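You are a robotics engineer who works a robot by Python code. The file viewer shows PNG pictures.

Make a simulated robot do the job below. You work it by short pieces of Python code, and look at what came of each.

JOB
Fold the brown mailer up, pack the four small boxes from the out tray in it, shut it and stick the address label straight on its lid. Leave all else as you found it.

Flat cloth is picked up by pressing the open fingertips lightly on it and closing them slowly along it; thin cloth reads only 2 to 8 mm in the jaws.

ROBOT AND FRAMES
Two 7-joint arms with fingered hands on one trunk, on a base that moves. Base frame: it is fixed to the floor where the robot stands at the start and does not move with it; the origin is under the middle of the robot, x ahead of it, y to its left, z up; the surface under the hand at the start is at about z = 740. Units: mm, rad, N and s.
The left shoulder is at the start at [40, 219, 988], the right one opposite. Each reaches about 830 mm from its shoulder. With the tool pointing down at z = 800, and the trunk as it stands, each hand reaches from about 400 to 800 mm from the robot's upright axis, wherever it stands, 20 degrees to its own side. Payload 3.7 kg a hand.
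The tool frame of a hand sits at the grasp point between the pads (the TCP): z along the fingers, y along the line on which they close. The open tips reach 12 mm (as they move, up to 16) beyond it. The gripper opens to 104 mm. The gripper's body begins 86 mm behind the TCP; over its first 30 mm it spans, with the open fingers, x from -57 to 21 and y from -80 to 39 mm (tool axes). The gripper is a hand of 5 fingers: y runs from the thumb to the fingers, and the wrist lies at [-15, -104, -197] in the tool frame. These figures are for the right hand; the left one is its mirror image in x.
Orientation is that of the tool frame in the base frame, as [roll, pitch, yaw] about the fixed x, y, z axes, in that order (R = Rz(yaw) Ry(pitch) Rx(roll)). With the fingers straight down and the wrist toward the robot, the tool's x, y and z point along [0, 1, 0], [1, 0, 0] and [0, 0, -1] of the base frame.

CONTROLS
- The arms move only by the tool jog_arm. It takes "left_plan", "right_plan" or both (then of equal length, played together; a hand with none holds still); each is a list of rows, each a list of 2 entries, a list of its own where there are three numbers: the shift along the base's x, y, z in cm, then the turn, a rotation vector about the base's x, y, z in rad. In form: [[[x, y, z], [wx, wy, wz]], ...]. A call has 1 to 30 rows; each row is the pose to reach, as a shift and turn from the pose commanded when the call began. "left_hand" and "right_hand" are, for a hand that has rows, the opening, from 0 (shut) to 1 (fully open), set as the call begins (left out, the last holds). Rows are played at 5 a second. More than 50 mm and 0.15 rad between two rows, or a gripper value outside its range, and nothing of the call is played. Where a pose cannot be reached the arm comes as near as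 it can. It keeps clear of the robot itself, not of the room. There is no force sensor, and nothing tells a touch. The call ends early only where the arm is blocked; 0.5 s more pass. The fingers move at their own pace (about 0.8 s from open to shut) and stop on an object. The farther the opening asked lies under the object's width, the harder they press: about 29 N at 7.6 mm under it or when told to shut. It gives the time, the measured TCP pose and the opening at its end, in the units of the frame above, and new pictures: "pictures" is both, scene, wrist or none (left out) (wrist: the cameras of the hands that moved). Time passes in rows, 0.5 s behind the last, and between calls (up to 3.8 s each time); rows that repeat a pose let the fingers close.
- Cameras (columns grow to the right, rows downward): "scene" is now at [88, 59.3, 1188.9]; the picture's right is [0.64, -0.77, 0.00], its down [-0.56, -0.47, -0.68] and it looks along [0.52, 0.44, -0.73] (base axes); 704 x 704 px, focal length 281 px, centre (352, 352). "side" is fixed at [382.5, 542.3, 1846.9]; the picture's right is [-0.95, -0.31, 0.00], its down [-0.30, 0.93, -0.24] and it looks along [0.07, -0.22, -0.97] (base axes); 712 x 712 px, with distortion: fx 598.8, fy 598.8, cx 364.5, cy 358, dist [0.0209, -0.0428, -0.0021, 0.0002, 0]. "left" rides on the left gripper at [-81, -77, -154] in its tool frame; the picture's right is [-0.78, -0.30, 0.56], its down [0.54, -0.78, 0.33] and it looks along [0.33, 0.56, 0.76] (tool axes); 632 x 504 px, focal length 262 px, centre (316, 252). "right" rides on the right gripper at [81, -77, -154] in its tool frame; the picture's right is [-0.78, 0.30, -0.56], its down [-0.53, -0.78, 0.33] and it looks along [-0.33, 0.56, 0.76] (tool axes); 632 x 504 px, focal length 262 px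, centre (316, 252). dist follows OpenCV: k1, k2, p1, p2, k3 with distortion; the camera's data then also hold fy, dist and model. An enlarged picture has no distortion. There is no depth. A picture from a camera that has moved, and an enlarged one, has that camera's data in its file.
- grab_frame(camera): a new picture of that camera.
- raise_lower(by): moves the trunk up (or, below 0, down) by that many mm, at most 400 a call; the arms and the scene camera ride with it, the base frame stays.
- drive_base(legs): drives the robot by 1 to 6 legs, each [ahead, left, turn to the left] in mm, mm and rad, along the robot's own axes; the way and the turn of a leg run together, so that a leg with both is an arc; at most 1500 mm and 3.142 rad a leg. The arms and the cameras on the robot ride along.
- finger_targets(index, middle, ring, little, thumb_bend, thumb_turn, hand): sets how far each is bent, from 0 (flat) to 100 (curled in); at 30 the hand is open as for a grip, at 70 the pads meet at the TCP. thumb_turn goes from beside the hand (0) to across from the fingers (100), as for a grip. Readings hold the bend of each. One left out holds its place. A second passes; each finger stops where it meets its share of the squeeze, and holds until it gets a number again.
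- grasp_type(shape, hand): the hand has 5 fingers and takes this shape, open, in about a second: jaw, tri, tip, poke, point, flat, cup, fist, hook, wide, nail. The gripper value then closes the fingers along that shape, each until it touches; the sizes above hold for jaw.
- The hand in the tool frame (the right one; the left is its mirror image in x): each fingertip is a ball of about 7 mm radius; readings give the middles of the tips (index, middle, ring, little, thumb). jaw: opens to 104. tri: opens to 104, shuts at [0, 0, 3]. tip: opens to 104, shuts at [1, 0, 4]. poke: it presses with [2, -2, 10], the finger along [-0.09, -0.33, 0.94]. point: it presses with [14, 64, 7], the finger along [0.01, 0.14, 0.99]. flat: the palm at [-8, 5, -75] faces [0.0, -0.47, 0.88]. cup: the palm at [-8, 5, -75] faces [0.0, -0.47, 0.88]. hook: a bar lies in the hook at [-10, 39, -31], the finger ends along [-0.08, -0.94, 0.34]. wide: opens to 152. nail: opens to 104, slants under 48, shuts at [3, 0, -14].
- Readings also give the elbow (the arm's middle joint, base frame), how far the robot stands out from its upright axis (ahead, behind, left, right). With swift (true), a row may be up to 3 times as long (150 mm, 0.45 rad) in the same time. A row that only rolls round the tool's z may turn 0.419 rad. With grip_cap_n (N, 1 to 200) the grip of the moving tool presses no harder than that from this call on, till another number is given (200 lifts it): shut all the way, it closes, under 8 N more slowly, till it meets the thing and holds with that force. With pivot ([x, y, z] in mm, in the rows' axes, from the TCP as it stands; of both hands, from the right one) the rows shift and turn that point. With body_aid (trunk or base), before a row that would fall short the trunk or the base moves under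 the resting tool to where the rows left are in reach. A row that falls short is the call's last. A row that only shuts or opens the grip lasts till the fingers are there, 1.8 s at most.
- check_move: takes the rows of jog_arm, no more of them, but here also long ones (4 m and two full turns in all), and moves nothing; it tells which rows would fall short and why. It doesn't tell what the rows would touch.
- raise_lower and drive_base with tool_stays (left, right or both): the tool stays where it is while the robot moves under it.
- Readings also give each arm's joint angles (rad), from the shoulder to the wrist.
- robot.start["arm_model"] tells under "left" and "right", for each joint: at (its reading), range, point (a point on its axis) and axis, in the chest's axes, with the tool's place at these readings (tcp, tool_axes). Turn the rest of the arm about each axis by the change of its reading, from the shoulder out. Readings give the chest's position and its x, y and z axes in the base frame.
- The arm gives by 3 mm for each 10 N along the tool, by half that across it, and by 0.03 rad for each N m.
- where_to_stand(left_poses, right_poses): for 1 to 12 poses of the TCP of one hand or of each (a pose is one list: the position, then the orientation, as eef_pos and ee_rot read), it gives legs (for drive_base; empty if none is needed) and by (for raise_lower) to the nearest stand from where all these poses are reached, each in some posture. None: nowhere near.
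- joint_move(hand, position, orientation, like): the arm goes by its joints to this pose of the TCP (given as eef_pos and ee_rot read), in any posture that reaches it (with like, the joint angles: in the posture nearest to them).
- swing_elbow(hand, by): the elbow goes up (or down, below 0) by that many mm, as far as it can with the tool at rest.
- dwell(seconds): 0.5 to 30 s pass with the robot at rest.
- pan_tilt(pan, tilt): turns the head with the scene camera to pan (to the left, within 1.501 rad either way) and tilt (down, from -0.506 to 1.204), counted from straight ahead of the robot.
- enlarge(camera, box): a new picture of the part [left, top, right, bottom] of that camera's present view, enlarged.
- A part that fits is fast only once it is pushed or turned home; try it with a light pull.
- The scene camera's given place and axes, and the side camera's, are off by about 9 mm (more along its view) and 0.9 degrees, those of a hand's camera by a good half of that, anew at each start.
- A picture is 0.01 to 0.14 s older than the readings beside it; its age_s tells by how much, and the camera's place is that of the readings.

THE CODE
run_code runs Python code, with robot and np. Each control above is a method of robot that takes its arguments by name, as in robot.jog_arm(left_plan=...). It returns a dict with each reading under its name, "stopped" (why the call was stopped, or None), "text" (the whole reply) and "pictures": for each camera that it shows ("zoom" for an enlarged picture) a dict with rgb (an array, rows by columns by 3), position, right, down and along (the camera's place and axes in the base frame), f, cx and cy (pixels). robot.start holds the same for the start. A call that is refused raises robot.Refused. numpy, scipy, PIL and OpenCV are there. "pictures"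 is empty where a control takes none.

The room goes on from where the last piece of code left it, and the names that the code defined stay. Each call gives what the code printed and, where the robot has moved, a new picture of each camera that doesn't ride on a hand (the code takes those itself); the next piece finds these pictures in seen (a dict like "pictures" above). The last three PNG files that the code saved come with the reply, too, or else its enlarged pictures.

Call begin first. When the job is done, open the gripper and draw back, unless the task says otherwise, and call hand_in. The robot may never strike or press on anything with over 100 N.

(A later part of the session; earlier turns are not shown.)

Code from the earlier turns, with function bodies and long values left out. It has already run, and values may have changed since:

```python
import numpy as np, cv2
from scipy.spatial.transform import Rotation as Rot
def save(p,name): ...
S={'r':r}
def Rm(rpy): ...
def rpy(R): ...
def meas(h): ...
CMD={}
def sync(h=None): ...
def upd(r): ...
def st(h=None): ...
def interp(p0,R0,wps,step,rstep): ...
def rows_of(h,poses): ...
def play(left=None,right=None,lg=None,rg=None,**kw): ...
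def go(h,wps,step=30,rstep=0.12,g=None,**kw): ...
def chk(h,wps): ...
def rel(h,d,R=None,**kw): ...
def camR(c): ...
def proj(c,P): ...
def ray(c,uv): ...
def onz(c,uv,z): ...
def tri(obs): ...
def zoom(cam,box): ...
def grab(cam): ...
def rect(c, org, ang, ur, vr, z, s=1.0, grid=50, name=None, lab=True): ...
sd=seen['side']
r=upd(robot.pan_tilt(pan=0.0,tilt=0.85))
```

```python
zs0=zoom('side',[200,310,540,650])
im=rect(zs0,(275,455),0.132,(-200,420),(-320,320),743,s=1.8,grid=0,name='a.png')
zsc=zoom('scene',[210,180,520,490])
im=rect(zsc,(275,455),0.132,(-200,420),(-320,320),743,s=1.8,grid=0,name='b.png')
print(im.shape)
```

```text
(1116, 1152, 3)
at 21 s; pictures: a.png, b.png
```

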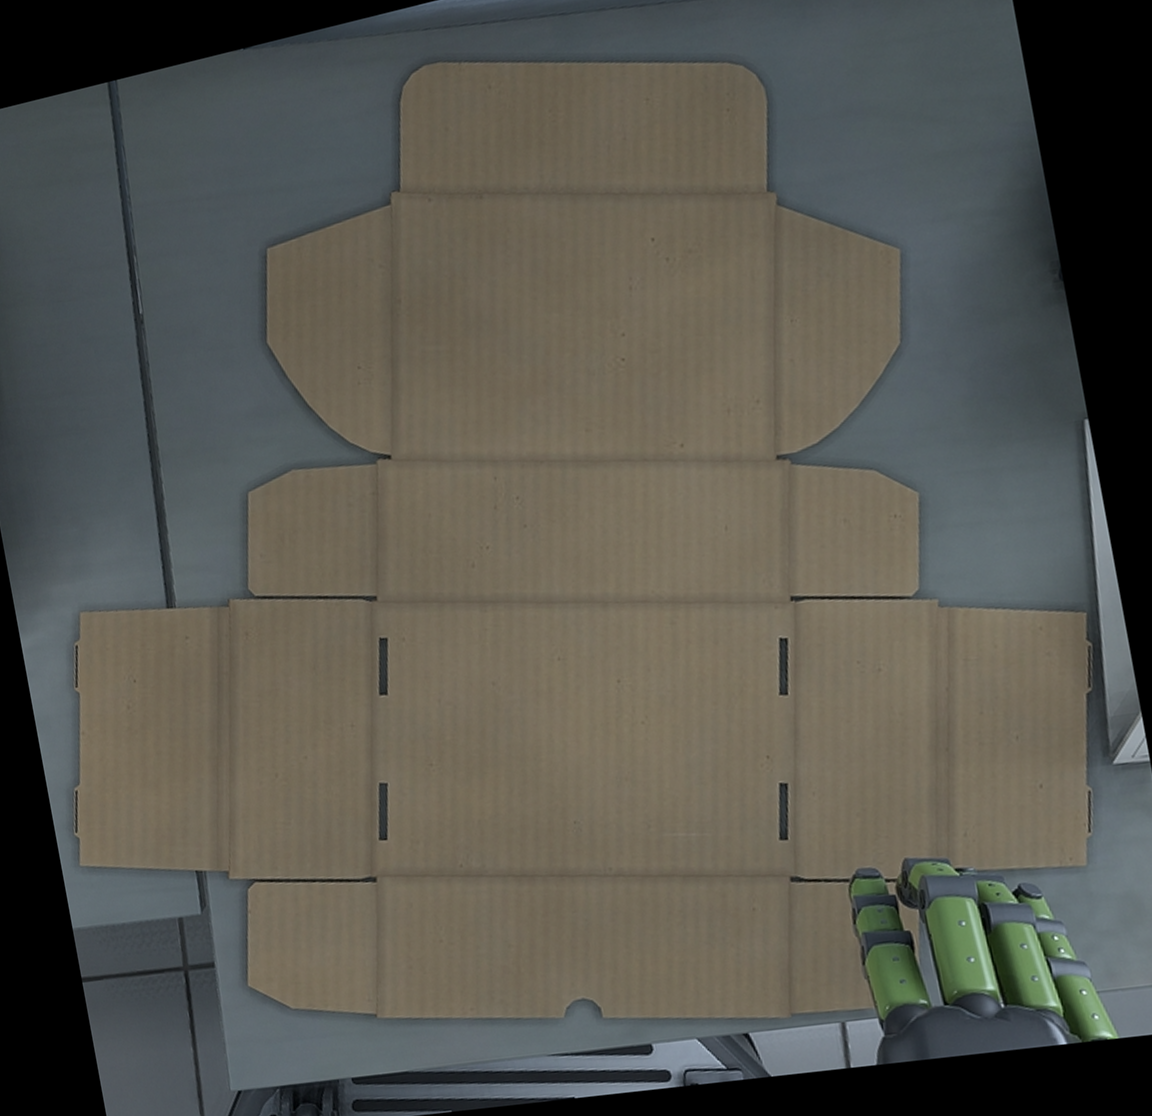

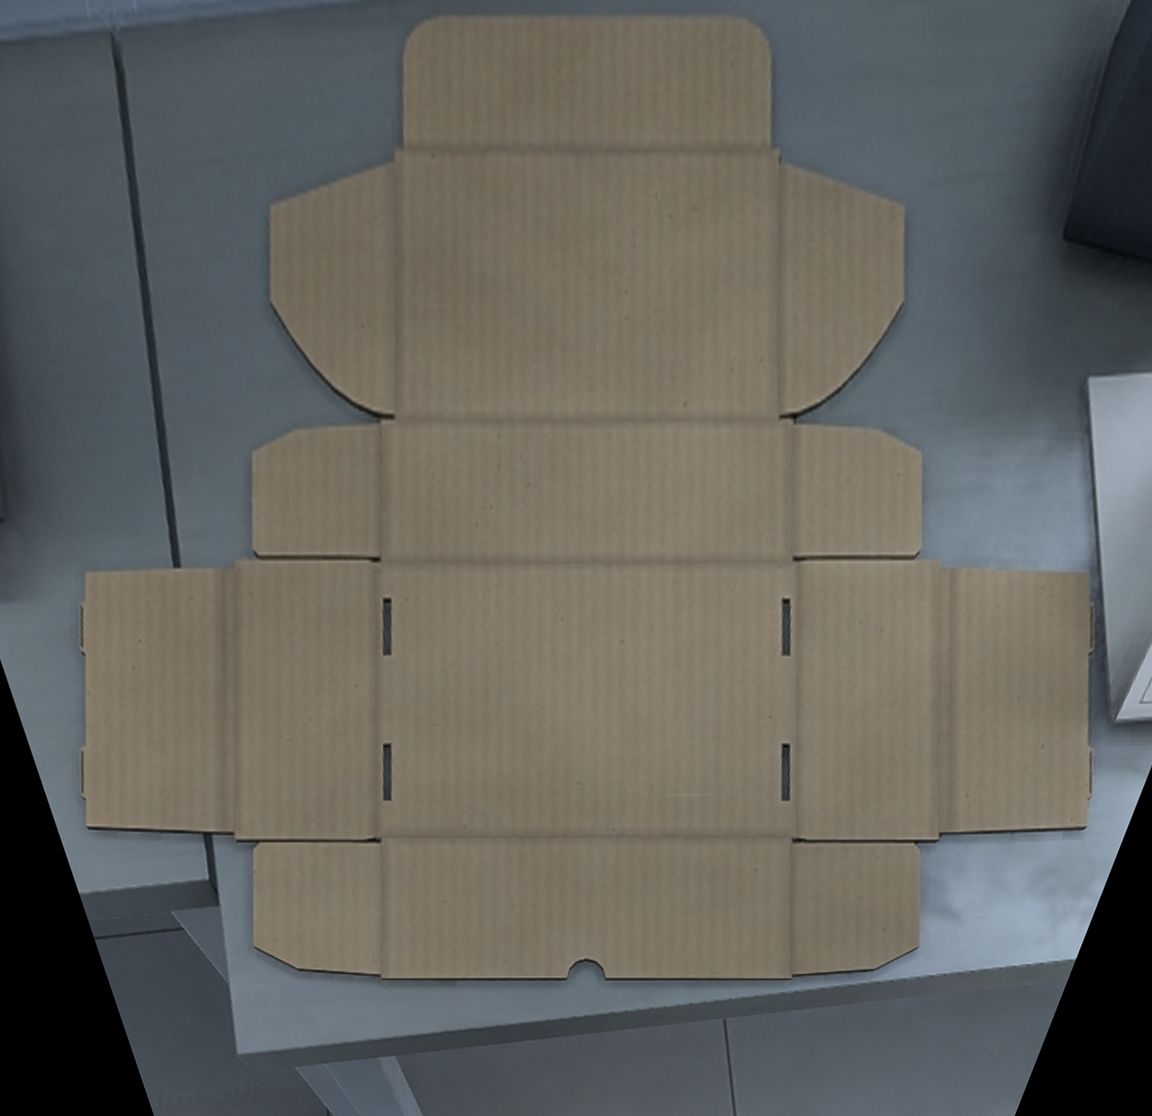

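```python
FT={}
for b in [0,10,20,30,40,50,60,70,80,90,100]:
    r=upd(robot.finger_targets(index=b,middle=b,ring=b,little=b,thumb_bend=0,thumb_turn=0,hand='right'))
    FT[b]=(r['right_bend'],np.array(r['right_fingertips']))
    print(b,r['right_bend'],r['right_fingertips'])
TT={}
robot.finger_targets(index=0,middle=0,ring=0,little=0,hand='right')
for t in [0,25,50,75,100]:
    for b in [0,30,50,70,100]:
        r=upd(robot.finger_targets(thumb_bend=b,thumb_turn=t,hand='right'))
        TT[(t,b)]=(r['right_bend'],np.array(r['right_fingertips'][4]))
        print(t,b,r['right_bend'][4:],r['right_fingertips'][4])
for sh in ['flat','cup','point','poke','hook','fist','tip','tri','wide','nail','jaw']:
    r=upd(robot.grasp_type(shape=sh,hand='right'))
    print(sh,r['right_bend'],r['right_fingertips'],r['right_grip_width'],r['right_eef_pos'])
```

```text
0 [8.0, 0.0, 0.0, 4.0, 4.0, 45.0] [[11.1, 86.9, -14.4], [-11.0, 106.1, -19.8], [-33.1, 98.5, -24.0], [-52.2, 73.5, -32.7], [75.5, -71.4, -32.6]]
10 [10.0, 10.0, 9.0, 7.0, 15.0, 6.0] [[9.8, 83.9, -11.1], [-11.1, 92.9, -6.6], [-31.4, 87.6, -12.8], [-50.1, 72.8, -30.8], [107.9, -44.8, -79.8]]
20 [22.0, 20.0, 20.0, 20.0, 0.0, 4.0] [[6.2, 68.6, -2.1], [-11.1, 76.3, 0.5], [-29.1, 74.1, -5.3], [-46.1, 62.9, -23.2], [106.0, -45.5, -90.1]]
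30 [31.0, 30.0, 30.0, 29.0, 0.0, 4.0] [[5.7, 56.5, 3.0], [-11.3, 58.6, 3.9], [-28.1, 59.8, -0.2], [-43.7, 56.3, -19.3], [106.0, -45.5, -90.1]]
40 [37.0, 40.0, 40.0, 39.0, 0.0, 4.0] [[5.4, 51.2, 4.5], [-11.1, 46.6, 4.2], [-28.3, 45.5, -0.1], [-43.1, 47.8, -14.8], [106.0, -45.5, -90.1]]
50 [50.0, 50.0, 50.0, 41.0, 0.0, 4.0] [[5.6, 32.8, 3.4], [-11.6, 33.7, 3.7], [-27.7, 32.9, 0.2], [-44.5, 44.5, -13.9], [106.0, -45.5, -90.1]]
60 [60.0, 59.0, 60.0, 50.0, 0.0, 4.0] [[6.2, 20.1, 4.2], [-11.3, 21.3, 4.0], [-28.0, 21.7, -0.8], [-45.9, 34.1, -10.5], [106.0, -45.5, -90.1]]
70 [70.0, 70.0, 70.0, 68.0, 0.0, 4.0] [[5.6, 7.0, 4.8], [-11.3, 7.1, 3.2], [-28.1, 7.4, -0.4], [-41.0, 11.4, -11.4], [106.0, -45.5, -90.1]]
80 [76.0, 80.0, 79.0, 75.0, 0.0, 4.0] [[5.1, -5.5, -4.5], [-9.8, -8.9, -14.7], [-25.4, -10.4, -17.4], [-40.2, -3.5, -18.9], [106.0, -45.5, -90.1]]
90 [84.0, 90.0, 90.0, 85.0, 0.0, 4.0] [[4.9, -16.6, -24.0], [-9.9, -15.1, -38.7], [-23.6, -16.9, -43.7], [-33.1, -14.9, -36.7], [106.0, -45.5, -90.1]]
100 [93.0, 100.0, 100.0, 94.0, 0.0, 4.0] [[4.0, -14.6, -44.0], [-9.9, -6.9, -56.3], [-24.5, -11.2, -62.6], [-30.0, -17.0, -56.1], [106.6, -46.7, -89.7]]
0 0 [0.0, 4.0] [106.6, -46.7, -89.7]
0 30 [34.0, 3.0] [108.1, -28.6, -79.7]
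0 50 [40.0, 10.0] [100.7, -5.4, -73.2]
0 70 [80.0, 13.0] [91.1, 17.1, -63.8]
0 100 [100.0, 3.0] [40.5, 43.0, -51.3]
25 0 [11.0, 24.0] [96.2, -56.8, -54.9]
25 30 [29.0, 24.0] [96.1, -43.8, -48.2]
25 50 [46.0, 24.0] [89.1, -20.9, -41.4]
25 70 [73.0, 25.0] [79.6, 3.6, -34.1]
25 100 [100.0, 25.0] [38.3, 39.1, -44.6]
50 0 [8.0, 31.0] [83.7, -64.2, -38.4]
50 30 [30.0, 49.0] [71.7, -55.1, -21.4]
50 50 [32.0, 54.0] [71.1, -49.3, -18.6]
50 70 [76.0, 51.0] [62.5, -11.5, -11.1]
50 100 [100.0, 27.0] [33.1, 39.1, -40.1]
75 0 [11.0, 37.0] [80.5, -63.0, -34.8]
75 30 [31.0, 73.0] [38.8, -60.6, -3.6]
75 50 [32.0, 84.0] [36.5, -47.7, -1.6]
75 70 [77.0, 67.0] [32.8, -15.5, 2.3]
75 100 [100.0, 33.0] [26.1, 35.0, -33.7]
100 0 [17.0, 33.0] [82.0, -59.1, -33.0]
100 30 [32.0, 86.0] [21.5, -60.8, 0.3]
100 50 [32.0, 100.0] [-2.4, -46.9, 5.0]
100 70 [22.0, 100.0] [-1.2, -15.7, 5.0]
100 100 [77.0, 85.0] [5.7, 15.7, -4.0]
flat [0.0, 0.0, 0.0, 1.0, 73.0, 21.0] [[12.1, 95.5, -24.6], [-11.3, 105.7, -20.0], [-31.6, 98.3, -23.2], [-54.0, 74.4, -36.1], [41.9, 53.1, -42.1]] 95.7 [227.5, 360.3, 1153.6]
cup [0.0, 0.0, 0.0, 0.0, 71.0, 7.0] [[18.4, 99.6, -29.0], [-8.8, 110.5, -23.8], [-38.0, 101.0, -28.1], [-64.3, 75.5, -39.0], [50.9, 42.3, -35.4]] 58.9 [227.5, 360.3, 1153.5]
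point [25.0, 98.0, 98.0, 96.0, 96.0, 60.0] [[14.6, 67.0, -1.9], [-8.8, -7.9, -55.3], [-25.7, -10.5, -60.1], [-37.3, -10.2, -62.0], [18.6, 33.4, -27.1]] 0.0 [227.4, 360.2, 1153.6]
poke [70.0, 89.0, 93.0, 92.0, 100.0, 95.0] [[2.1, 3.2, 4.2], [-9.3, -3.6, -40.9], [-25.4, -7.0, -51.6], [-39.5, -8.5, -56.0], [11.6, 0.6, -39.6]] 0.0 [227.3, 360.3, 1153.6]
hook [59.0, 50.0, 54.0, 62.0, 77.0, 17.0] [[7.7, 34.0, -17.1], [-9.8, 38.9, -8.6], [-29.1, 33.8, -14.3], [-46.5, 24.8, -28.4], [47.8, 48.2, -41.6]] 39.8 [227.4, 360.3, 1153.6]
fist [97.0, 98.0, 97.0, 95.0, 87.0, 64.0] [[5.4, -5.5, -53.4], [-10.1, -7.6, -55.3], [-25.5, -9.8, -59.0], [-36.8, -10.5, -58.7], [21.4, 21.2, -18.9]] 0.1 [227.3, 360.2, 1153.6]
tip [32.0, 93.0, 96.0, 97.0, 34.0, 96.0] [[2.2, 55.9, 4.2], [-9.6, -4.6, -48.2], [-25.2, -9.5, -56.6], [-36.5, -8.6, -61.2], [3.2, -55.9, 3.6]] 92.2 [227.5, 360.3, 1153.5]
tri [30.0, 35.0, 95.0, 96.0, 35.0, 98.0] [[7.6, 58.1, 3.3], [-9.2, 53.4, 4.0], [-25.5, -6.3, -56.1], [-37.4, -8.8, -61.3], [0.5, -58.6, 1.6]] 94.0 [227.5, 360.3, 1153.5]
wide [14.0, 18.0, 20.0, 13.0, 0.0, 100.0] [[6.1, 82.2, -13.7], [-11.3, 81.0, -11.1], [-27.8, 74.8, -11.8], [-47.0, 69.8, -29.1], [0.6, -82.7, -14.8]] 150.2 [227.5, 360.3, 1153.5]
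nail [30.0, 91.0, 92.0, 92.0, 26.0, 97.0] [[-0.3, 58.5, 2.1], [-8.7, -3.3, -44.2], [-25.6, -5.5, -49.9], [-37.7, -8.7, -55.1], [0.9, -60.4, 1.5]] 102.7 [227.4, 360.2, 1153.6]
jaw [31.0, 34.0, 35.0, 43.0, 30.0, 97.0] [[5.7, 59.2, 2.7], [-10.5, 52.7, 3.5], [-27.2, 52.5, 0.9], [-43.8, 45.2, -13.7], [0.0, -60.2, 2.4]] 99.0 [227.5, 360.3, 1153.5]
at 77 s; pictures: scene, side
```

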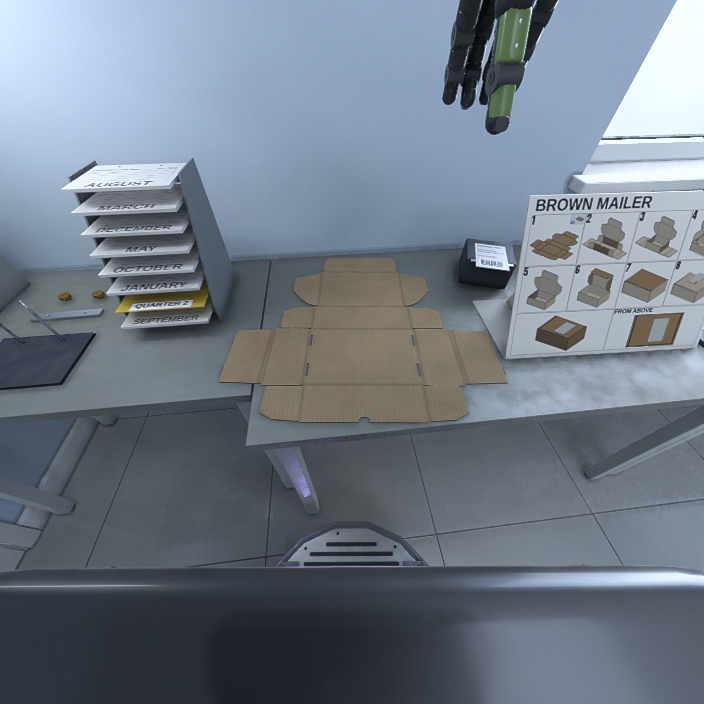

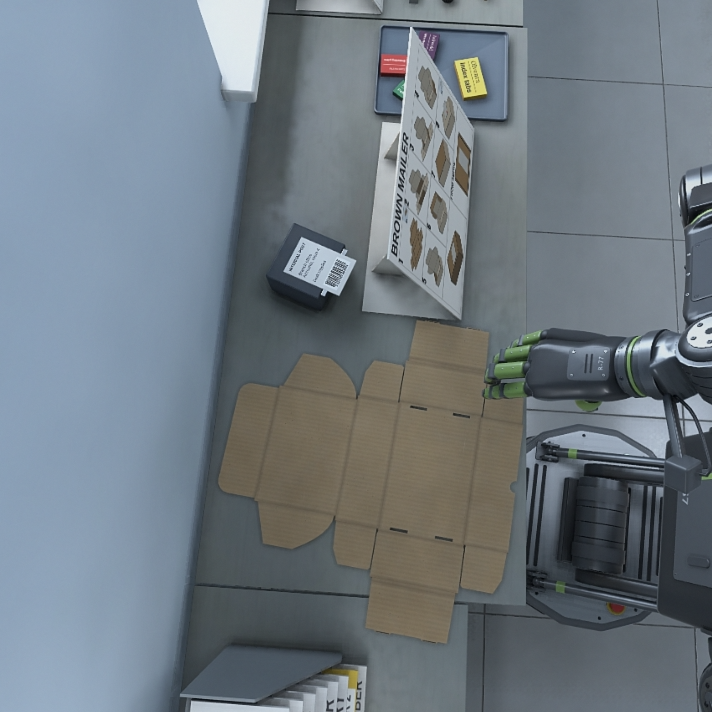

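```python
import pickle
FR={'o':np.array([285.,452.,0.]),'a':0.132}
def Rz(a): return Rot.from_rotvec([0,0,a]).as_matrix()
def Ry(a): return Rot.from_rotvec([0,a,0]).as_matrix()
def Rx(a): return Rot.from_rotvec([a,0,0]).as_matrix()
D=np.pi/180
Rd=np.array([[0,1,0],[1,0,0],[0,0,-1.]]).T
def W(p): return FR['o']+np.array(p,float)@Rz(FR['a']).T
def Wi(P): return (np.array(P,float)-FR['o'])@Rz(FR['a'])
def TR(yaw=0,pitch=0,roll=0):
    # degrees; yaw about vertical; pitch>0 tips fingers forward (away from wrist side); roll about the forward axis
    return Rz(FR['a'])@Rz(yaw*D)@Ry(-pitch*D)@Rx(roll*D)@Rd
CAL=[]
def calshot(cams):
    for c in cams:
        p=grab(c); CAL.append((c,p,meas(c) if c in('left','right') else None))
pl=interp(*CMD['left'],[(W([-100,250,1100]),TR(0)),(W([-60,170,980]),TR(0))],35,0.12)
pr=interp(*CMD['right'],[(W([-60,-140,1100]),TR(0)),(W([-60,-150,980]),TR(0))],35,0.12)
play(left=pl,right=pr,lg=1,rg=1); upd(robot.dwell(seconds=0.5)); st()
calshot(['left','right'])
save(CAL[0][1],'a.png'); save(CAL[1][1],'b.png')
```

```text
left pos [202.5 611.9 980.2] err [-0.6 -0.7  0.2] rerr [-0.002, 0.001, 0.003] w 103.7 q [-0.412, 2.435, 0.932, 2.133, 1.766, -1.134, 1.258] elb [-90.5, 836.6, 1214.6]
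right pos [244.8 295.4 979.6] err [-0.5 -0.  -0.4] rerr [-0.001, 0.0, 0.003] w 101.6 q [2.18, 0.902, -1.55, 2.154, -1.595, 1.576, -1.892] elb [92.0, -13.1, 1106.2]
at 81 s; pictures: scene, side, a.png, b.png
```

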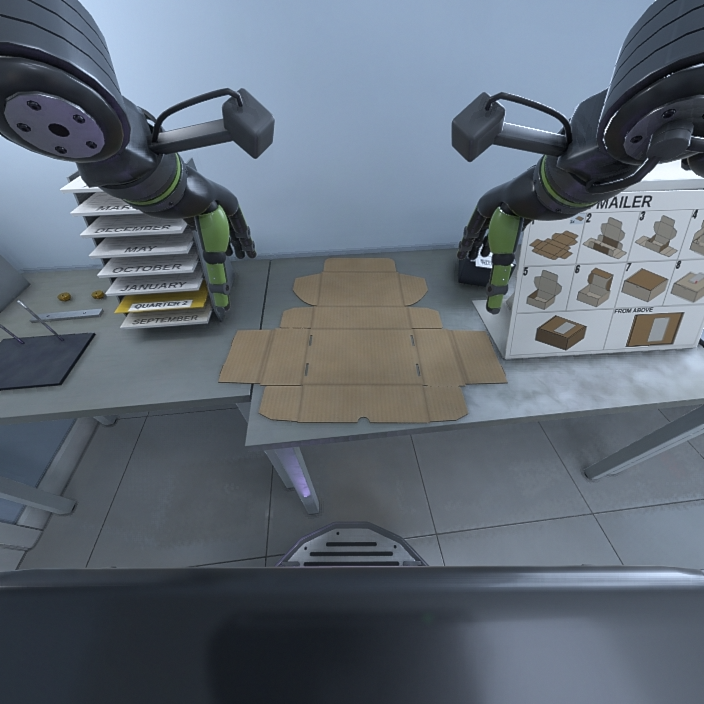

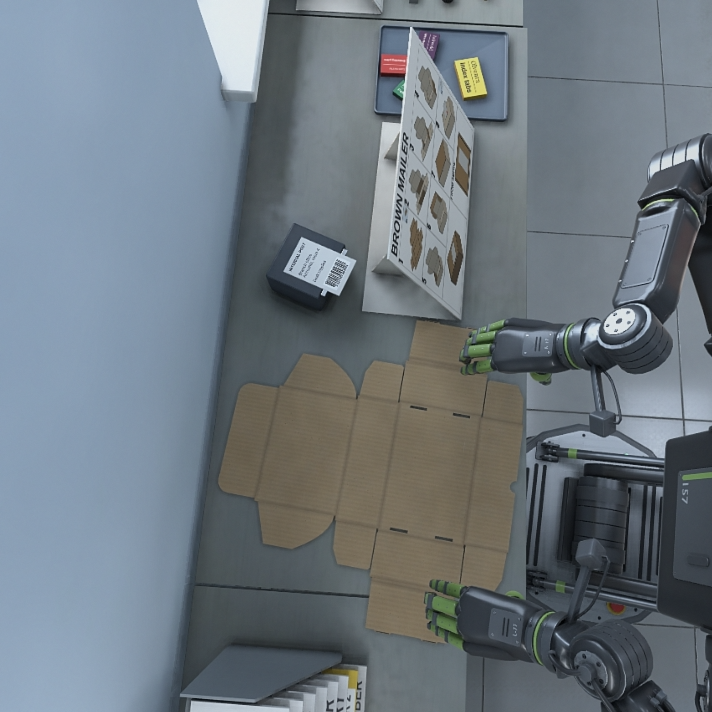

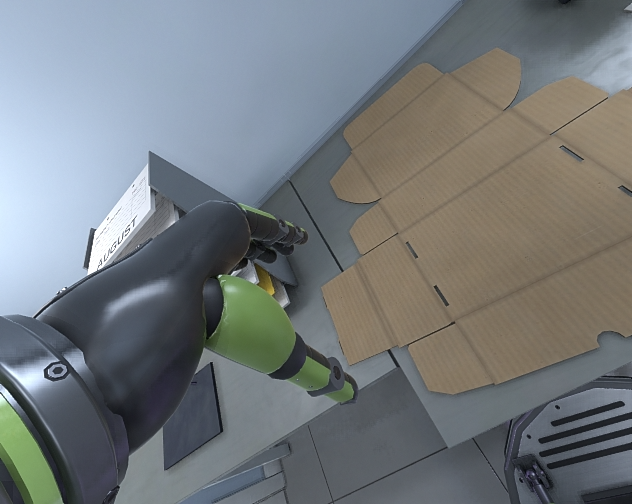

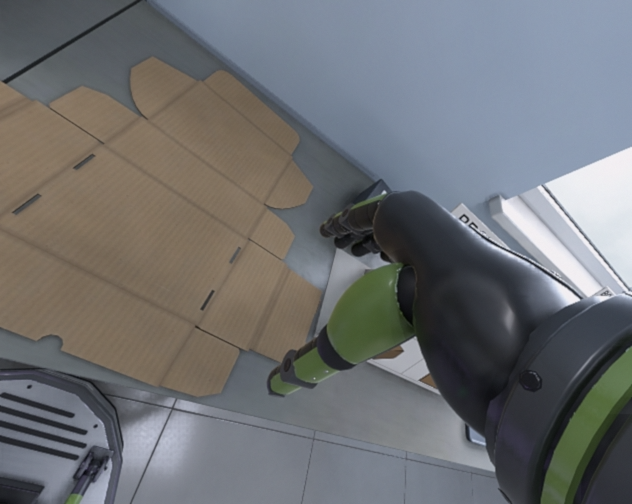

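```python
def both(l,r,step=35,rstep=0.12,**kw):
    if isinstance(l,tuple): l=[l]
    if isinstance(r,tuple): r=[r]
    pl=interp(*CMD['left'],l,step,rstep); pr=interp(*CMD['right'],r,step,rstep)
    return play(left=pl,right=pr,**kw)
for (lp,lR),(rp,rR) in [(([-60,150,880],TR(-35)),([-60,-150,880],TR(35))),
                        (([20,130,860],TR(-60,15)),([-20,-130,880],TR(55,15))),
                        (([-80,140,860],TR(-20,30)),([-80,-140,860],TR(20,30))),
                        (([-60,160,1000],TR(-45,-10)),([-60,-160,1000],TR(45,-10)))]:
    both((W(lp),lR),(W(rp),rR)); upd(robot.dwell(seconds=0.5)); st()
    calshot(['left','right'])
def mosaic(ims,name,n=2,sc=1.0):
    ims=[i['rgb'] if isinstance(i,dict) else i for i in ims]
    h=max(i.shape[0] for i in ims); w=max(i.shape[1] for i in ims)
    R=(len(ims)+n-1)//n
    M=np.zeros((R*h,n*w,3),np.uint8)
    for k,i in enumerate(ims): M[(k//n)*h:(k//n)*h+i.shape[0],(k%n)*w:(k%n)*w+i.shape[1]]=i
    if sc!=1: M=cv2.resize(M,None,fx=sc,fy=sc,interpolation=cv2.INTER_AREA)
    save(M,name)
mosaic([c[1] for c in CAL[2:]],'a.png',n=4,sc=0.6)
```

```text
left pos [205.7 590.2 880.2] err [-0.1 -2.6  0.2] rerr [0.003, -0.005, 0.006] w 103.7 q [-0.681, 2.292, 0.876, 2.234, 1.592, -0.752, 0.749] elb [-52.8, 877.4, 1150.4]
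right pos [245.5 294.2 880.5] err [ 0.2 -1.2  0.5] rerr [-0.002, -0.002, -0.002] w 101.6 q [1.906, 1.121, -1.607, 2.234, -1.632, 1.133, -2.564] elb [69.2, -58.9, 1037.3]
left pos [269.2 584.1 864.6] err [-18.5   0.6   4.6] rerr [0.037, 0.042, 0.092] w 103.7 q [-0.97, 2.229, 0.984, 1.991, 1.904, -0.499, -0.044] elb [-30.1, 893.2, 1091.9]
right pos [274.4 312.4 879.7] err [-7.9 -8.1 -0.3] rerr [-0.05, 0.044, -0.084] w 101.6 q [1.777, 1.168, -1.569, 2.128, -1.492, 0.852, -3.007] elb [66.0, -65.3, 1015.0]
left pos [213.1 583.  864.1] err [25.8  2.7  4.1] rerr [0.05, 0.152, -0.217] w 103.7 q [-0.887, 2.086, 0.916, 2.459, 0.735, -0.702, 1.309] elb [-73.2, 913.8, 1086.2]
right pos [239.1 302.6 867.1] err [15.  -0.1  7.1] rerr [-0.09, 0.143, 0.163] w 101.6 q [1.707, 1.316, -1.576, 2.51, -2.204, 0.895, -2.192] elb [28.1, -86.6, 1002.0]
left pos [ 230.9  606.6 1005.6] err [26.4  3.9  5.6] rerr [-0.005, 0.206, -0.176] w 103.7 q [-0.773, 2.524, 1.129, 1.508, 2.382, -1.389, -0.159] elb [0.2, 819.6, 1177.9]
right pos [ 262.8  286.4 1006.2] err [16.2  0.9  6.2] rerr [-0.072, 0.176, 0.134] w 101.6 q [1.737, 0.705, -1.005, 1.592, -1.316, 1.911, -3.009] elb [159.1, 40.2, 1042.5]
at 91 s; pictures: scene, side, a.png
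```

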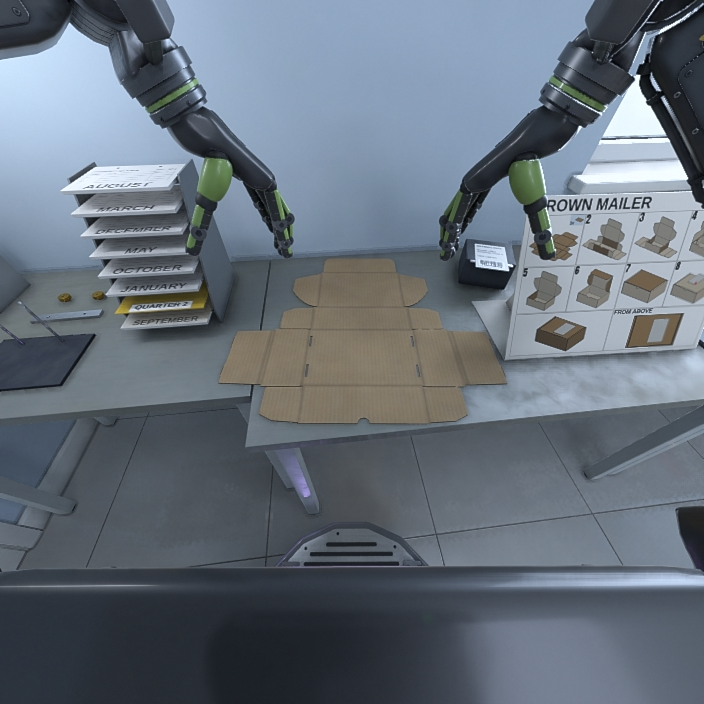

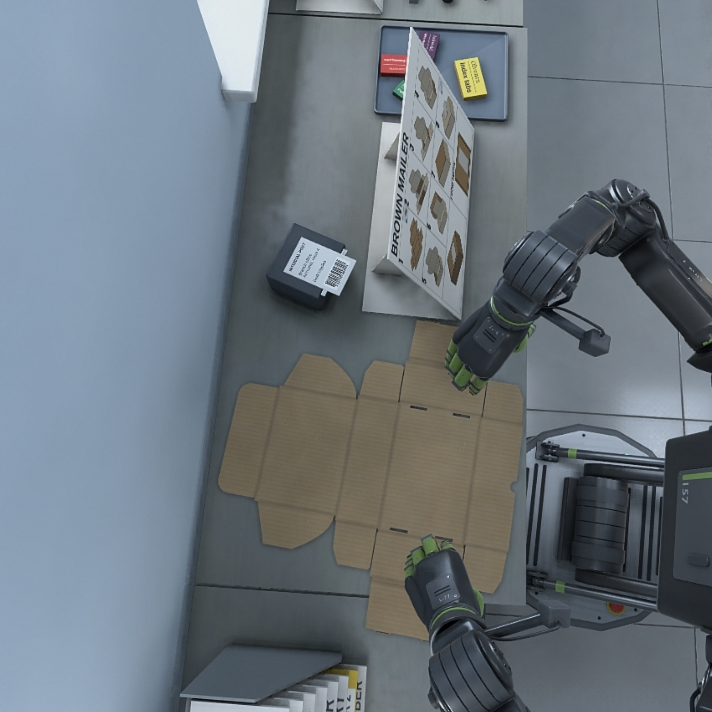

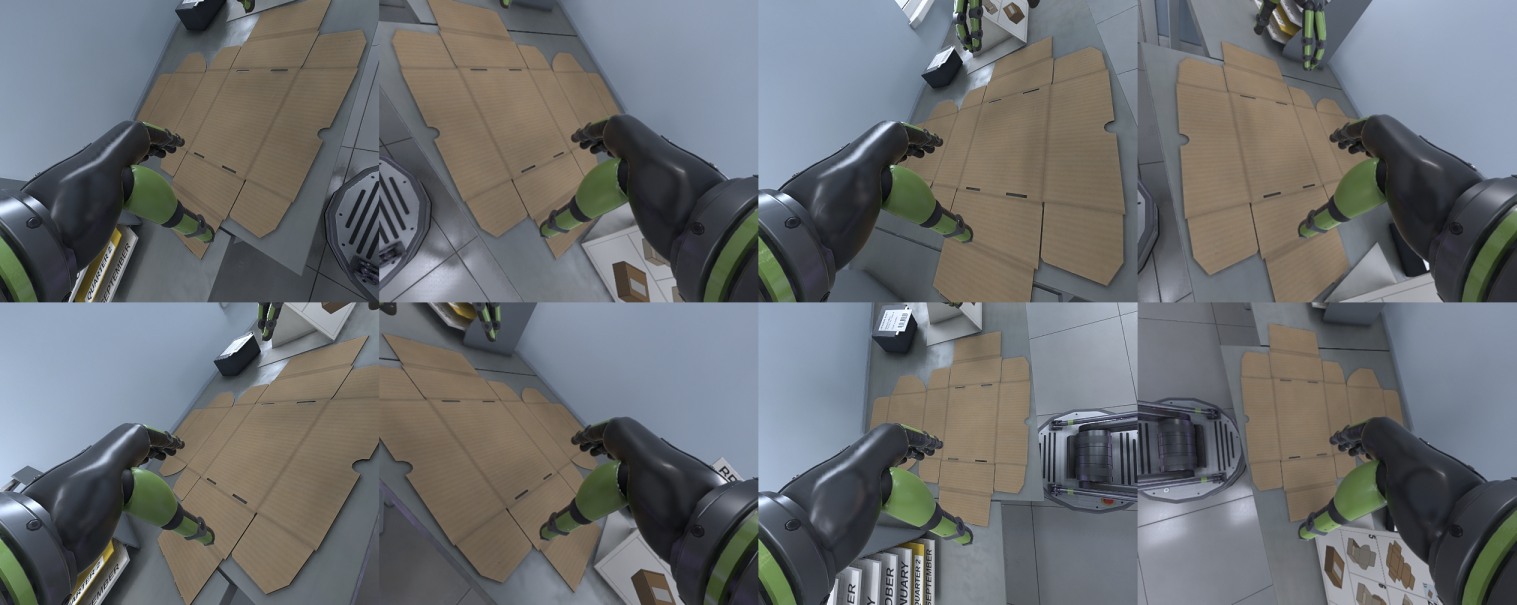

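```python
sync()
r=robot.jog_arm(left_plan=[[[0,0,0],[0,0,0]]],right_plan=[[[0,0,0],[0,0,0]]]); upd(r)
print(r.keys()); print(r['text']); st()
print(chk('right',[(W([-80,-140,860]),TR(20,30))]))
print(chk('right',[(W([-60,-160,1000]),TR(45,-10))]))
AM=robot.start['arm_model']
def chest(r=None):
    r=r or S['r']; M=np.array(r['chest axes'],float).T; U,_,Vt=np.linalg.svd(M)
    return np.array(r['chest position'],float),U@Vt
def rodr(a,t):
    K=np.array([[0,-a[2],a[1]],[a[2],0,-a[0]],[-a[1],a[0],0]]); return np.eye(3)+np.sin(t)*K+(1-np.cos(t))*K@K
AMn={}
for h in AM:
    m=AM[h]; ax=np.array(m['axis']); ax/=np.linalg.norm(ax,axis=1,keepdims=True)
    T=np.array(m['tool_axes']).T; U,_,Vt=np.linalg.svd(T)
    AMn[h]=dict(at=np.array(m['at']),rng=np.array(m['range']),pt=np.array(m['point']),ax=ax,tcp=np.array(m['tcp']),T=U@Vt)
def fk(h,q,ch=None,full=False):
    m=AMn[h]; cp,cR=ch or chest()
    R=cR.copy(); t=cp.copy(); pts=[];axs=[]
    for i in range(7):
        pts.append(R@m['pt'][i]+t); axs.append(R@m['ax'][i])
        Ri=rodr(m['ax'][i],q[i]-m['at'][i])
        t=t+R@(m['pt'][i]-Ri@m['pt'][i]); R=R@Ri
    p=R@m['tcp']+t; Rt=R@m['T']
    return (p,Rt,np.array(pts),np.array(axs)) if full else (p,Rt)
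for h in ['left','right']:
    p,R,pts,axs=fk(h,S['r'][h+'_joint angles'],full=True); pm,Rm_=meas(h)
    print(h,p-pm,Rot.from_matrix(R@Rm_.T).as_rotvec()*1000, (pts-p)@R)
```

```text
dict_keys(['stopped', 'text', 'time_s', 'left_eef_pos', 'left_ee_rot', 'left_grip_width', 'left_shape', 'left_bend', 'left_fingertips', 'left_joint angles', 'left_elbow', 'right_eef_pos', 'right_ee_rot', 'right_grip_width', 'right_shape', 'right_bend', 'right_fingertips', 'right_joint angles', 'right_elbow', "left joints allow a turn about the tool's z of", "right joints allow a turn about the tool's z of", 'trunk travel left (down, up)', 'robot x, y, heading', 'stands out', 'chest position', 'chest axes', 'head pan, tilt', 'pictures'])
time_s: 91.6
left_eef_pos: [230.4, 605.0, 1005.2]
left_ee_rot: [-2.818, 0.14, 0.75]
left_grip_width: 103.7
left_shape: jaw
left_bend: [30.0, 30.0, 30.0, 30.0, 30.0, 97.0]
left_fingertips: [[-5.4, 57.6, 3.3], [10.2, 59.0, 4.0], [27.3, 60.1, -0.1], [43.9, 56.5, -19.7], [0.3, -58.7, 1.5]]
left_joint angles: [-0.77, 2.524, 1.131, 1.51, 2.382, -1.391, -0.157]
left_elbow: [0.2, 819.6, 1177.9]
right_eef_pos: [260.9, 284.2, 1005.7]
right_ee_rot: [-2.809, -0.106, 2.614]
right_grip_width: 101.6
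right_shape: jaw
right_bend: [31.0, 30.0, 30.0, 30.0, 30.0, 97.0]
right_fingertips: [[5.7, 59.2, 2.7], [-10.9, 58.9, 3.5], [-27.9, 60.0, 1.2], [-42.9, 56.3, -19.3], [0.0, -60.2, 2.4]]
right_joint angles: [1.737, 0.709, -1.004, 1.595, -1.314, 1.911, -3.005]
right_elbow: [158.1, 38.9, 1038.8]
left joints allow a turn about the tool's z of: [0.524, -0.873]
right joints allow a turn about the tool's z of: [2.443, 0.0]
trunk travel left (down, up): [-225.0, 247.0]
robot x, y, heading: [-180.7, 405.3, 0.14]
stands out: [522.0, 427.0, 465.0, 492.0]
chest position: [-180.1, 407.2, 989.2]
chest axes: [[0.9907, 0.1357, -0.0015], [-0.1357, 0.9907, 0.0002], [0.0016, 0.0, 1.0]]
head pan, tilt: [-0.002, 0.848]
left pos [ 230.4  605.  1005.2] err [-0.5 -1.6 -0.4] rerr [0.001, -0.001, -0.001] w 103.7 q [-0.77, 2.524, 1.131, 1.51, 2.382, -1.391, -0.157] elb [0.2, 819.6, 1177.9]
right pos [ 260.9  284.2 1005.7] err [-1.9 -2.2 -0.5] rerr [0.0, 0.0, 0.0] w 101.6 q [1.737, 0.709, -1.004, 1.595, -1.314, 1.911, -3.005] elb [158.1, 38.9, 1038.8]
right hand would fall short: row 1 (row 1: joint 4 at its end (1 is at the shoulder); short by 35.0 mm and 0.244 rad; the last pose is in reach with the trunk moved by -150.0 mm; with body_aid the robot looks for a place from which the rows are in reach)
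right fingertips at the last pose, as now bent (base frame): [[267.0, 331.0, 889.0], [276.0, 316.0, 888.0], [283.0, 301.0, 891.0], [279.0, 281.0, 907.0], [178.0, 278.0, 830.0]]
every row is in reach
right fingertips at the last pose, as now bent (base frame): [[276.0, 333.0, 989.0], [290.0, 323.0, 988.0], [304.0, 314.0, 991.0], [316.0, 305.0, 1011.0], [210.0, 237.0, 1011.0]]
left [ 0.3 -3.   1. ] [ 2.8  1.1 -0.1] [[-310.1 -204.5  132.2]
 [-271.  -259.3  144.8]
 [-203.6 -293.5   87. ]
 [ -44.  -355.   -56.1]
 [ -15.6 -280.4 -109.2]
 [  15.  -104.5 -197.2]
 [  15.   -71.4 -153.3]]
right [ 0.7 -3.1  1.3] [ 3.2 -1.7 -4.2] [[ 315.5 -182.7  116.5]
 [ 273.2 -235.   129.9]
 [ 180.7 -246.3  110.8]
 [ -33.2 -261.9   49.8]
 [ -40.6 -213.   -32.1]
 [ -15.  -104.5 -197.1]
 [ -15.   -71.4 -153.3]]
at 92 s; pictures: scene, side
```

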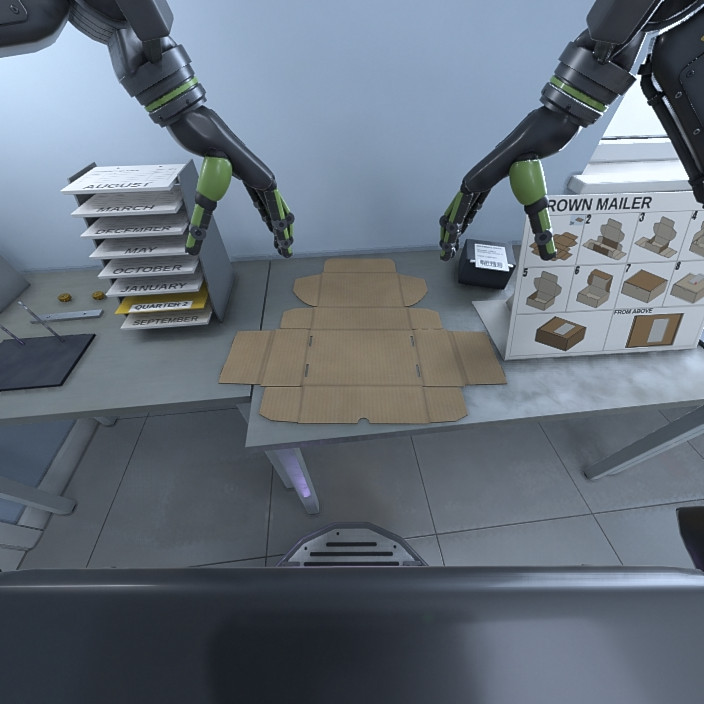

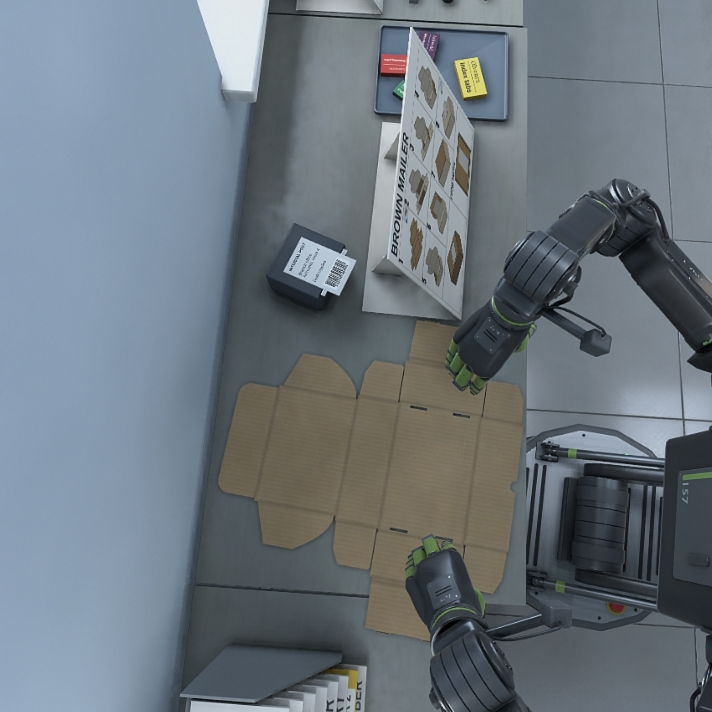

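```python
class Short(Exception): pass
def play(left=None,right=None,lg=None,rg=None,force=False,**kw):
    P={'left':left,'right':right}
    P={k:list(v) for k,v in P.items() if v}
    n=max(len(v) for v in P.values())
    for k in P: P[k]+= [P[k][-1]]*(n-len(P[k]))
    for i in range(0,n,30):
        a={}
        for k in P: a[k+'_plan']=rows_of(k,P[k][i:i+30])
        if not force:
            t=robot.check_move(**a)['text']
            if 'fall short' in t: raise Short('chunk %d: '%i+t.split('\n')[0]+' | '+' | '.join(l for l in t.split('\n')[1:] if 'short' in l))
        a.update(kw)
        if lg is not None and i==0: a['left_hand']=lg
        if rg is not None and i==0: a['right_hand']=rg
        r=upd(robot.jog_arm(**a))
        for k in P: CMD[k]=P[k][i:i+30][-1]
        pre=r['text'].split('time_s')[0].strip()
        odd=[l for l in r['text'].split('\n') if 'short' in l or 'block' in l]
        if r['stopped'] or pre or odd:
            print('NOTE:',r['stopped'],pre,odd)
            if r['stopped'] or odd:
                for k in P: sync(k)
                raise Short('stopped')
    return r
# calibration
ORG=(275,455);ANG=0.132;UR=(-200,420);VR=(-320,320);SC=1.8
def px2w(px,z=742):
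    px=np.atleast_2d(px); u=UR[1]-px[:,1]/SC; v=VR[1]-px[:,0]/SC
    return np.c_[ORG[0]+u*np.cos(ANG)-v*np.sin(ANG),ORG[1]+u*np.sin(ANG)+v*np.cos(ANG),np.full(len(u),z)]
def feat(im):
    f=im.astype(np.float32); b=(f[...,0]-f[...,2])/(f.sum(2)+30)
    return cv2.GaussianBlur(b,(0,0),1.5)
ref=feat(rect(zs0,ORG,ANG,UR,VR,742,s=SC,grid=0))
LM=np.array([[412,72],[756,72],[391,200],[777,200],[267,248],[900,248],[267,343],[900,343],[380,458],[788,458],[255,485],[912,485],[250,597],[917,597],[80,612],[1086,612],[80,866],[230,878],[250,884],[255,992],[583,1005],[383,667],[383,811],[783,667],[783,811]],float)
def match(c,z=742,rad=60,hw=42):
    im=rect(c,ORG,ANG,UR,VR,z,s=SC,grid=0); f=feat(im); valid=(im.sum(2)>0).astype(np.uint8)
    fp=cv2.copyMakeBorder(f,150,150,150,150,cv2.BORDER_CONSTANT); vp=cv2.copyMakeBorder(valid,150,150,150,150,cv2.BORDER_CONSTANT)
    out=[]
    for k,(x,y) in enumerate(LM.astype(int)):
        T=ref[y-hw:y+hw+1,x-hw:x+hw+1]
        I=fp[y+150-hw-rad:y+150+hw+rad+1,x+150-hw-rad:x+150+hw+rad+1]
        m=cv2.matchTemplate(I,T,cv2.TM_CCOEFF_NORMED); _,mx,_,(i,j)=cv2.minMaxLoc(m)
        if mx<0.85 or i in(0,2*rad) or j in (0,2*rad): continue
        di=0.5*(m[j,i-1]-m[j,i+1])/(m[j,i-1]-2*m[j,i]+m[j,i+1]); dj=0.5*(m[j-1,i]-m[j+1,i])/(m[j-1,i]-2*m[j,i]+m[j+1,i])
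        X,Y=x+i-rad,y+j-rad
        if vp[Y+150-hw:Y+150+hw,X+150-hw:X+150+hw].min()==0: continue
        out.append((k,proj(c,px2w([X+di,Y+dj],z))[0],mx))
    return out
CAL.append(('scene',zsc,None)); CAL.append(('side',zs0,None))
for pan,tilt in [(0.4,0.7),(-0.4,0.95),(0,0.85)]:
    r=upd(robot.pan_tilt(pan=pan,tilt=tilt)); upd(robot.dwell(seconds=0.5)); CAL.append(('scene',grab('scene'),None))
OBS=[(n,c,match(c)) for n,c,_ in CAL]
print([(n,len(o)) for n,c,o in OBS])
from scipy.optimize import least_squares
def corr(c,e):
    c=dict(c); M=camR(c); c['position']=np.array(c['position'])+M.T@e[:3]
    M2=Rot.from_rotvec(e[3:]/1000).as_matrix()@M; c['right'],c['down'],c['along']=M2; return c
names=['left','right','scene','side']; L0=px2w(LM)
def unpack(x): return {n:x[6*i:6*i+6] for i,n in enumerate(names)}, np.c_[x[25:].reshape(-1,2),np.full(len(LM),x[24])]
def res(x,det=False):
    E,Lw=unpack(x); R=[]
    for n,c,o in OBS:
        if not o: continue
        cc=corr(c,E[n]); k=[a[0] for a in o]; uv=np.array([a[1] for a in o])
        d=np.linalg.norm(Lw[k]-cc['position'],axis=1)
        e=(proj(cc,Lw[k])-uv)*(d/c['f'])[:,None]; R.append(e.ravel())
        if det: print(n,len(k),np.round(np.median(np.abs(e)),2),e.mean(0))
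    for n in names:
        s=0.55 if n in('left','right') else 1
        R.append(E[n]/np.array([5,5,8,10,10,10])/s*0.7)
    R.append((Lw[:,:2]-L0[:,:2]).ravel()/100)
    return np.concatenate(R)
x0=np.r_[np.zeros(24),742,L0[:,:2].ravel()]
sol=least_squares(res,x0,loss='soft_l1',f_scale=0.7)
E,Lw=unpack(sol.x); res(sol.x,True); print(E,sol.x[24]); print((Lw-L0).mean(0))
```

```text
[('left', 21), ('right', 18), ('left', 20), ('right', 16), ('left', 14), ('right', 17), ('left', 18), ('right', 13), ('left', 18), ('right', 17), ('scene', 22), ('side', 23), ('scene', 23), ('scene', 25), ('scene', 23)]
left 21 0.33 [-0.1  0.5]
right 18 0.32 [-0.2 -0.4]
left 20 1.0 [ 0.6 -0.9]
right 16 0.51 [0.3 1.5]
left 14 0.38 [-0.8 -1.3]
right 17 0.44 [-0.5  0.3]
left 18 0.52 [-1.6 -0.9]
right 13 0.64 [ 0.5 -0.7]
left 18 0.6 [-0.7  0.3]
right 17 0.46 [0.1 0.4]
scene 22 0.17 [-0.  0.]
side 23 0.17 [0. 0.]
scene 23 0.2 [ 0.  -0.2]
scene 25 0.29 [ 0. -0.]
scene 23 0.16 [-0.1  0. ]
{'left': array([  4.8,  -1.8,  -2.1,   2.1,   8.8, -15.7]), 'right': array([ 0.4,  2. , -2. , 10.3,  0.4,  7.1]), 'scene': array([  0.2,   8.5, -16.7,   8.1,  -2.6,  -3.2]), 'side': array([-0.4, -1.4, -5.3, -3.9,  1.4, -4.7])} 743.3421488393224
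[ 4.2 -3.5  1.3]
at 97 s; pictures: scene, side
```

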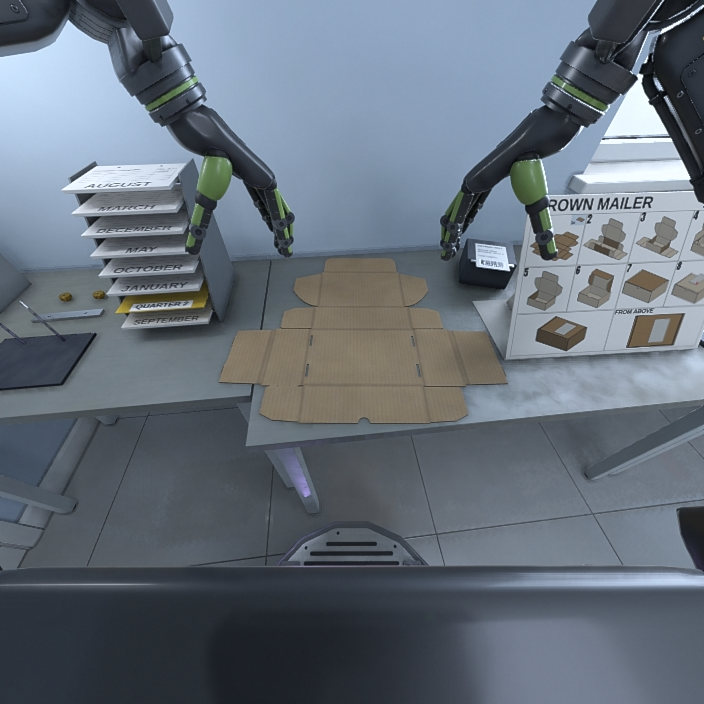

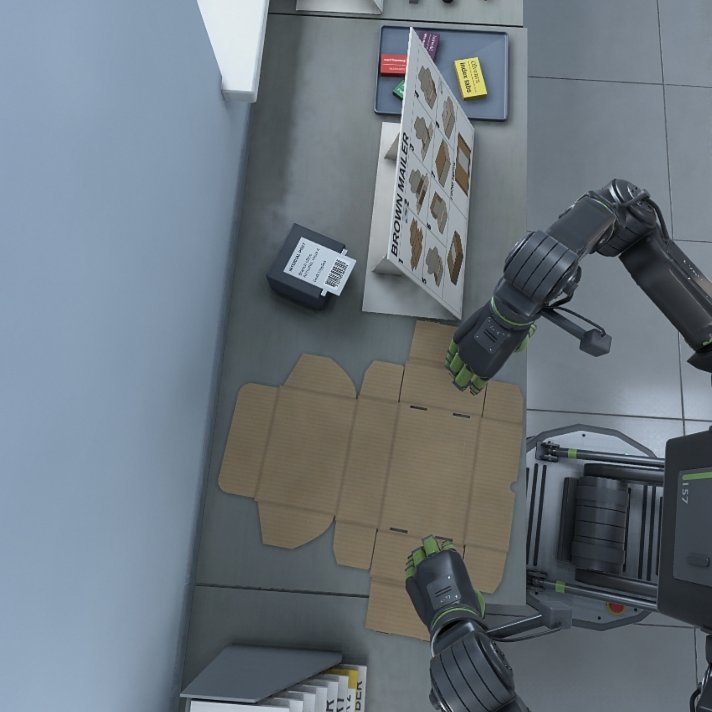

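```python
def grab(cam): return corr(robot.grab_frame(camera=cam)['pictures'][cam],E[cam])
def zoom(cam,box): return corr(robot.enlarge(camera=cam,box=[int(b) for b in box])['pictures']['zoom'],E[cam])
sl=Lw[21:25]; c0=sl.mean(0)
d1=(Lw[14]-Lw[15]); d2=(Lw[0]+Lw[1])/2-Lw[20]
print(c0,np.arctan2(d1[1],d1[0])-np.pi/2,np.arctan2(d2[1],d2[0]),np.linalg.norm(d1),np.linalg.norm(d2))
FR={'o':np.array([c0[0],c0[1],0]),'a':float(np.arctan2(d1[1],d1[0])-np.pi/2)}
FR0=dict(FR)
print(Wi(Lw))
sd=grab('side'); sc=grab('scene')
def tp(a,b): 
    P,e=tri([(sd,a),(sc,b)]); return Wi(P),np.round(e,1)
print('card TL',tp([387,256],[530,195]))
print('card BL',tp([461,319],[506,359]))
print('card foot',tp([362,311],[473,301]))
print('table',Wi(onz(sd,[[526,30],[526,300],[525,604],[468,604],[466,700],[247,100],[197,585]],740)))
print('rack',Wi(onz(sd,[[228,646],[343,655]],740)))
print('robot',Wi([-180.7,405.3,0]))
zp=zoom('side',[255,210,375,330]); zp2=zoom('scene',[445,225,525,305])
zt=zoom('scene',[440,315,520,395])
mosaic([zp,zp2,zt],'a.png',n=3,sc=0.8)
```

```text
[288.1 449.  743.3] 0.12656164193112063 0.1267287011400494 560.6158140405433 520.1897162064699
[[ 372.3   96.6  743.3]
 [ 372.3  -96.3  743.3]
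 [ 301.   107.3  743.3]
 [ 301.6 -107.8  743.3]
 [ 274.3  176.7  743.3]
 [ 274.9 -176.7  743.3]
 [ 220.6  176.5  743.3]
 [ 221.4 -176.4  743.3]
 [ 157.   115.6  743.3]
 [ 157.5 -115.9  743.3]
 [ 142.4  183.2  743.3]
 [ 142.8 -183.3  743.3]
 [  79.3  185.9  743.3]
 [  79.4 -185.8  743.3]
 [  71.4  280.5  743.3]
 [  71.4 -280.1  743.3]
 [ -71.2  280.7  743.3]
 [ -77.3  196.7  743.3]
 [ -80.6  185.5  743.3]
 [-140.5  182.7  743.3]
 [-147.9    0.1  743.3]
 [  39.7  111.4  743.3]
 [ -40.4  111.3  743.3]
 [  40.4 -111.4  743.3]
 [ -39.8 -111.3  743.3]]
card TL (array([ 141.1, -285.3, 1006.1]), array([2.2, 2.2]))
card BL (array([ -11.5, -295.9,  747.8]), array([0.8, 0.8]))
card foot (array([ 179.1, -280.1,  744.6]), array([0.3, 0.3]))
table [[ -58.8 -982.8  740. ]
 [-132.  -360.3  740. ]
 [-194.9  194.   740. ]
 [ -97.7  211.7  740. ]
 [-115.5  362.2  740. ]
 [ 505.7 -701.4  740. ]
 [ 372.8  266.   740. ]]
rack [[296.6 352.3 740. ]
 [100.4 330.7 740. ]]
robot [-470.5   15.8    0. ]
at 97 s; pictures: a.png
```

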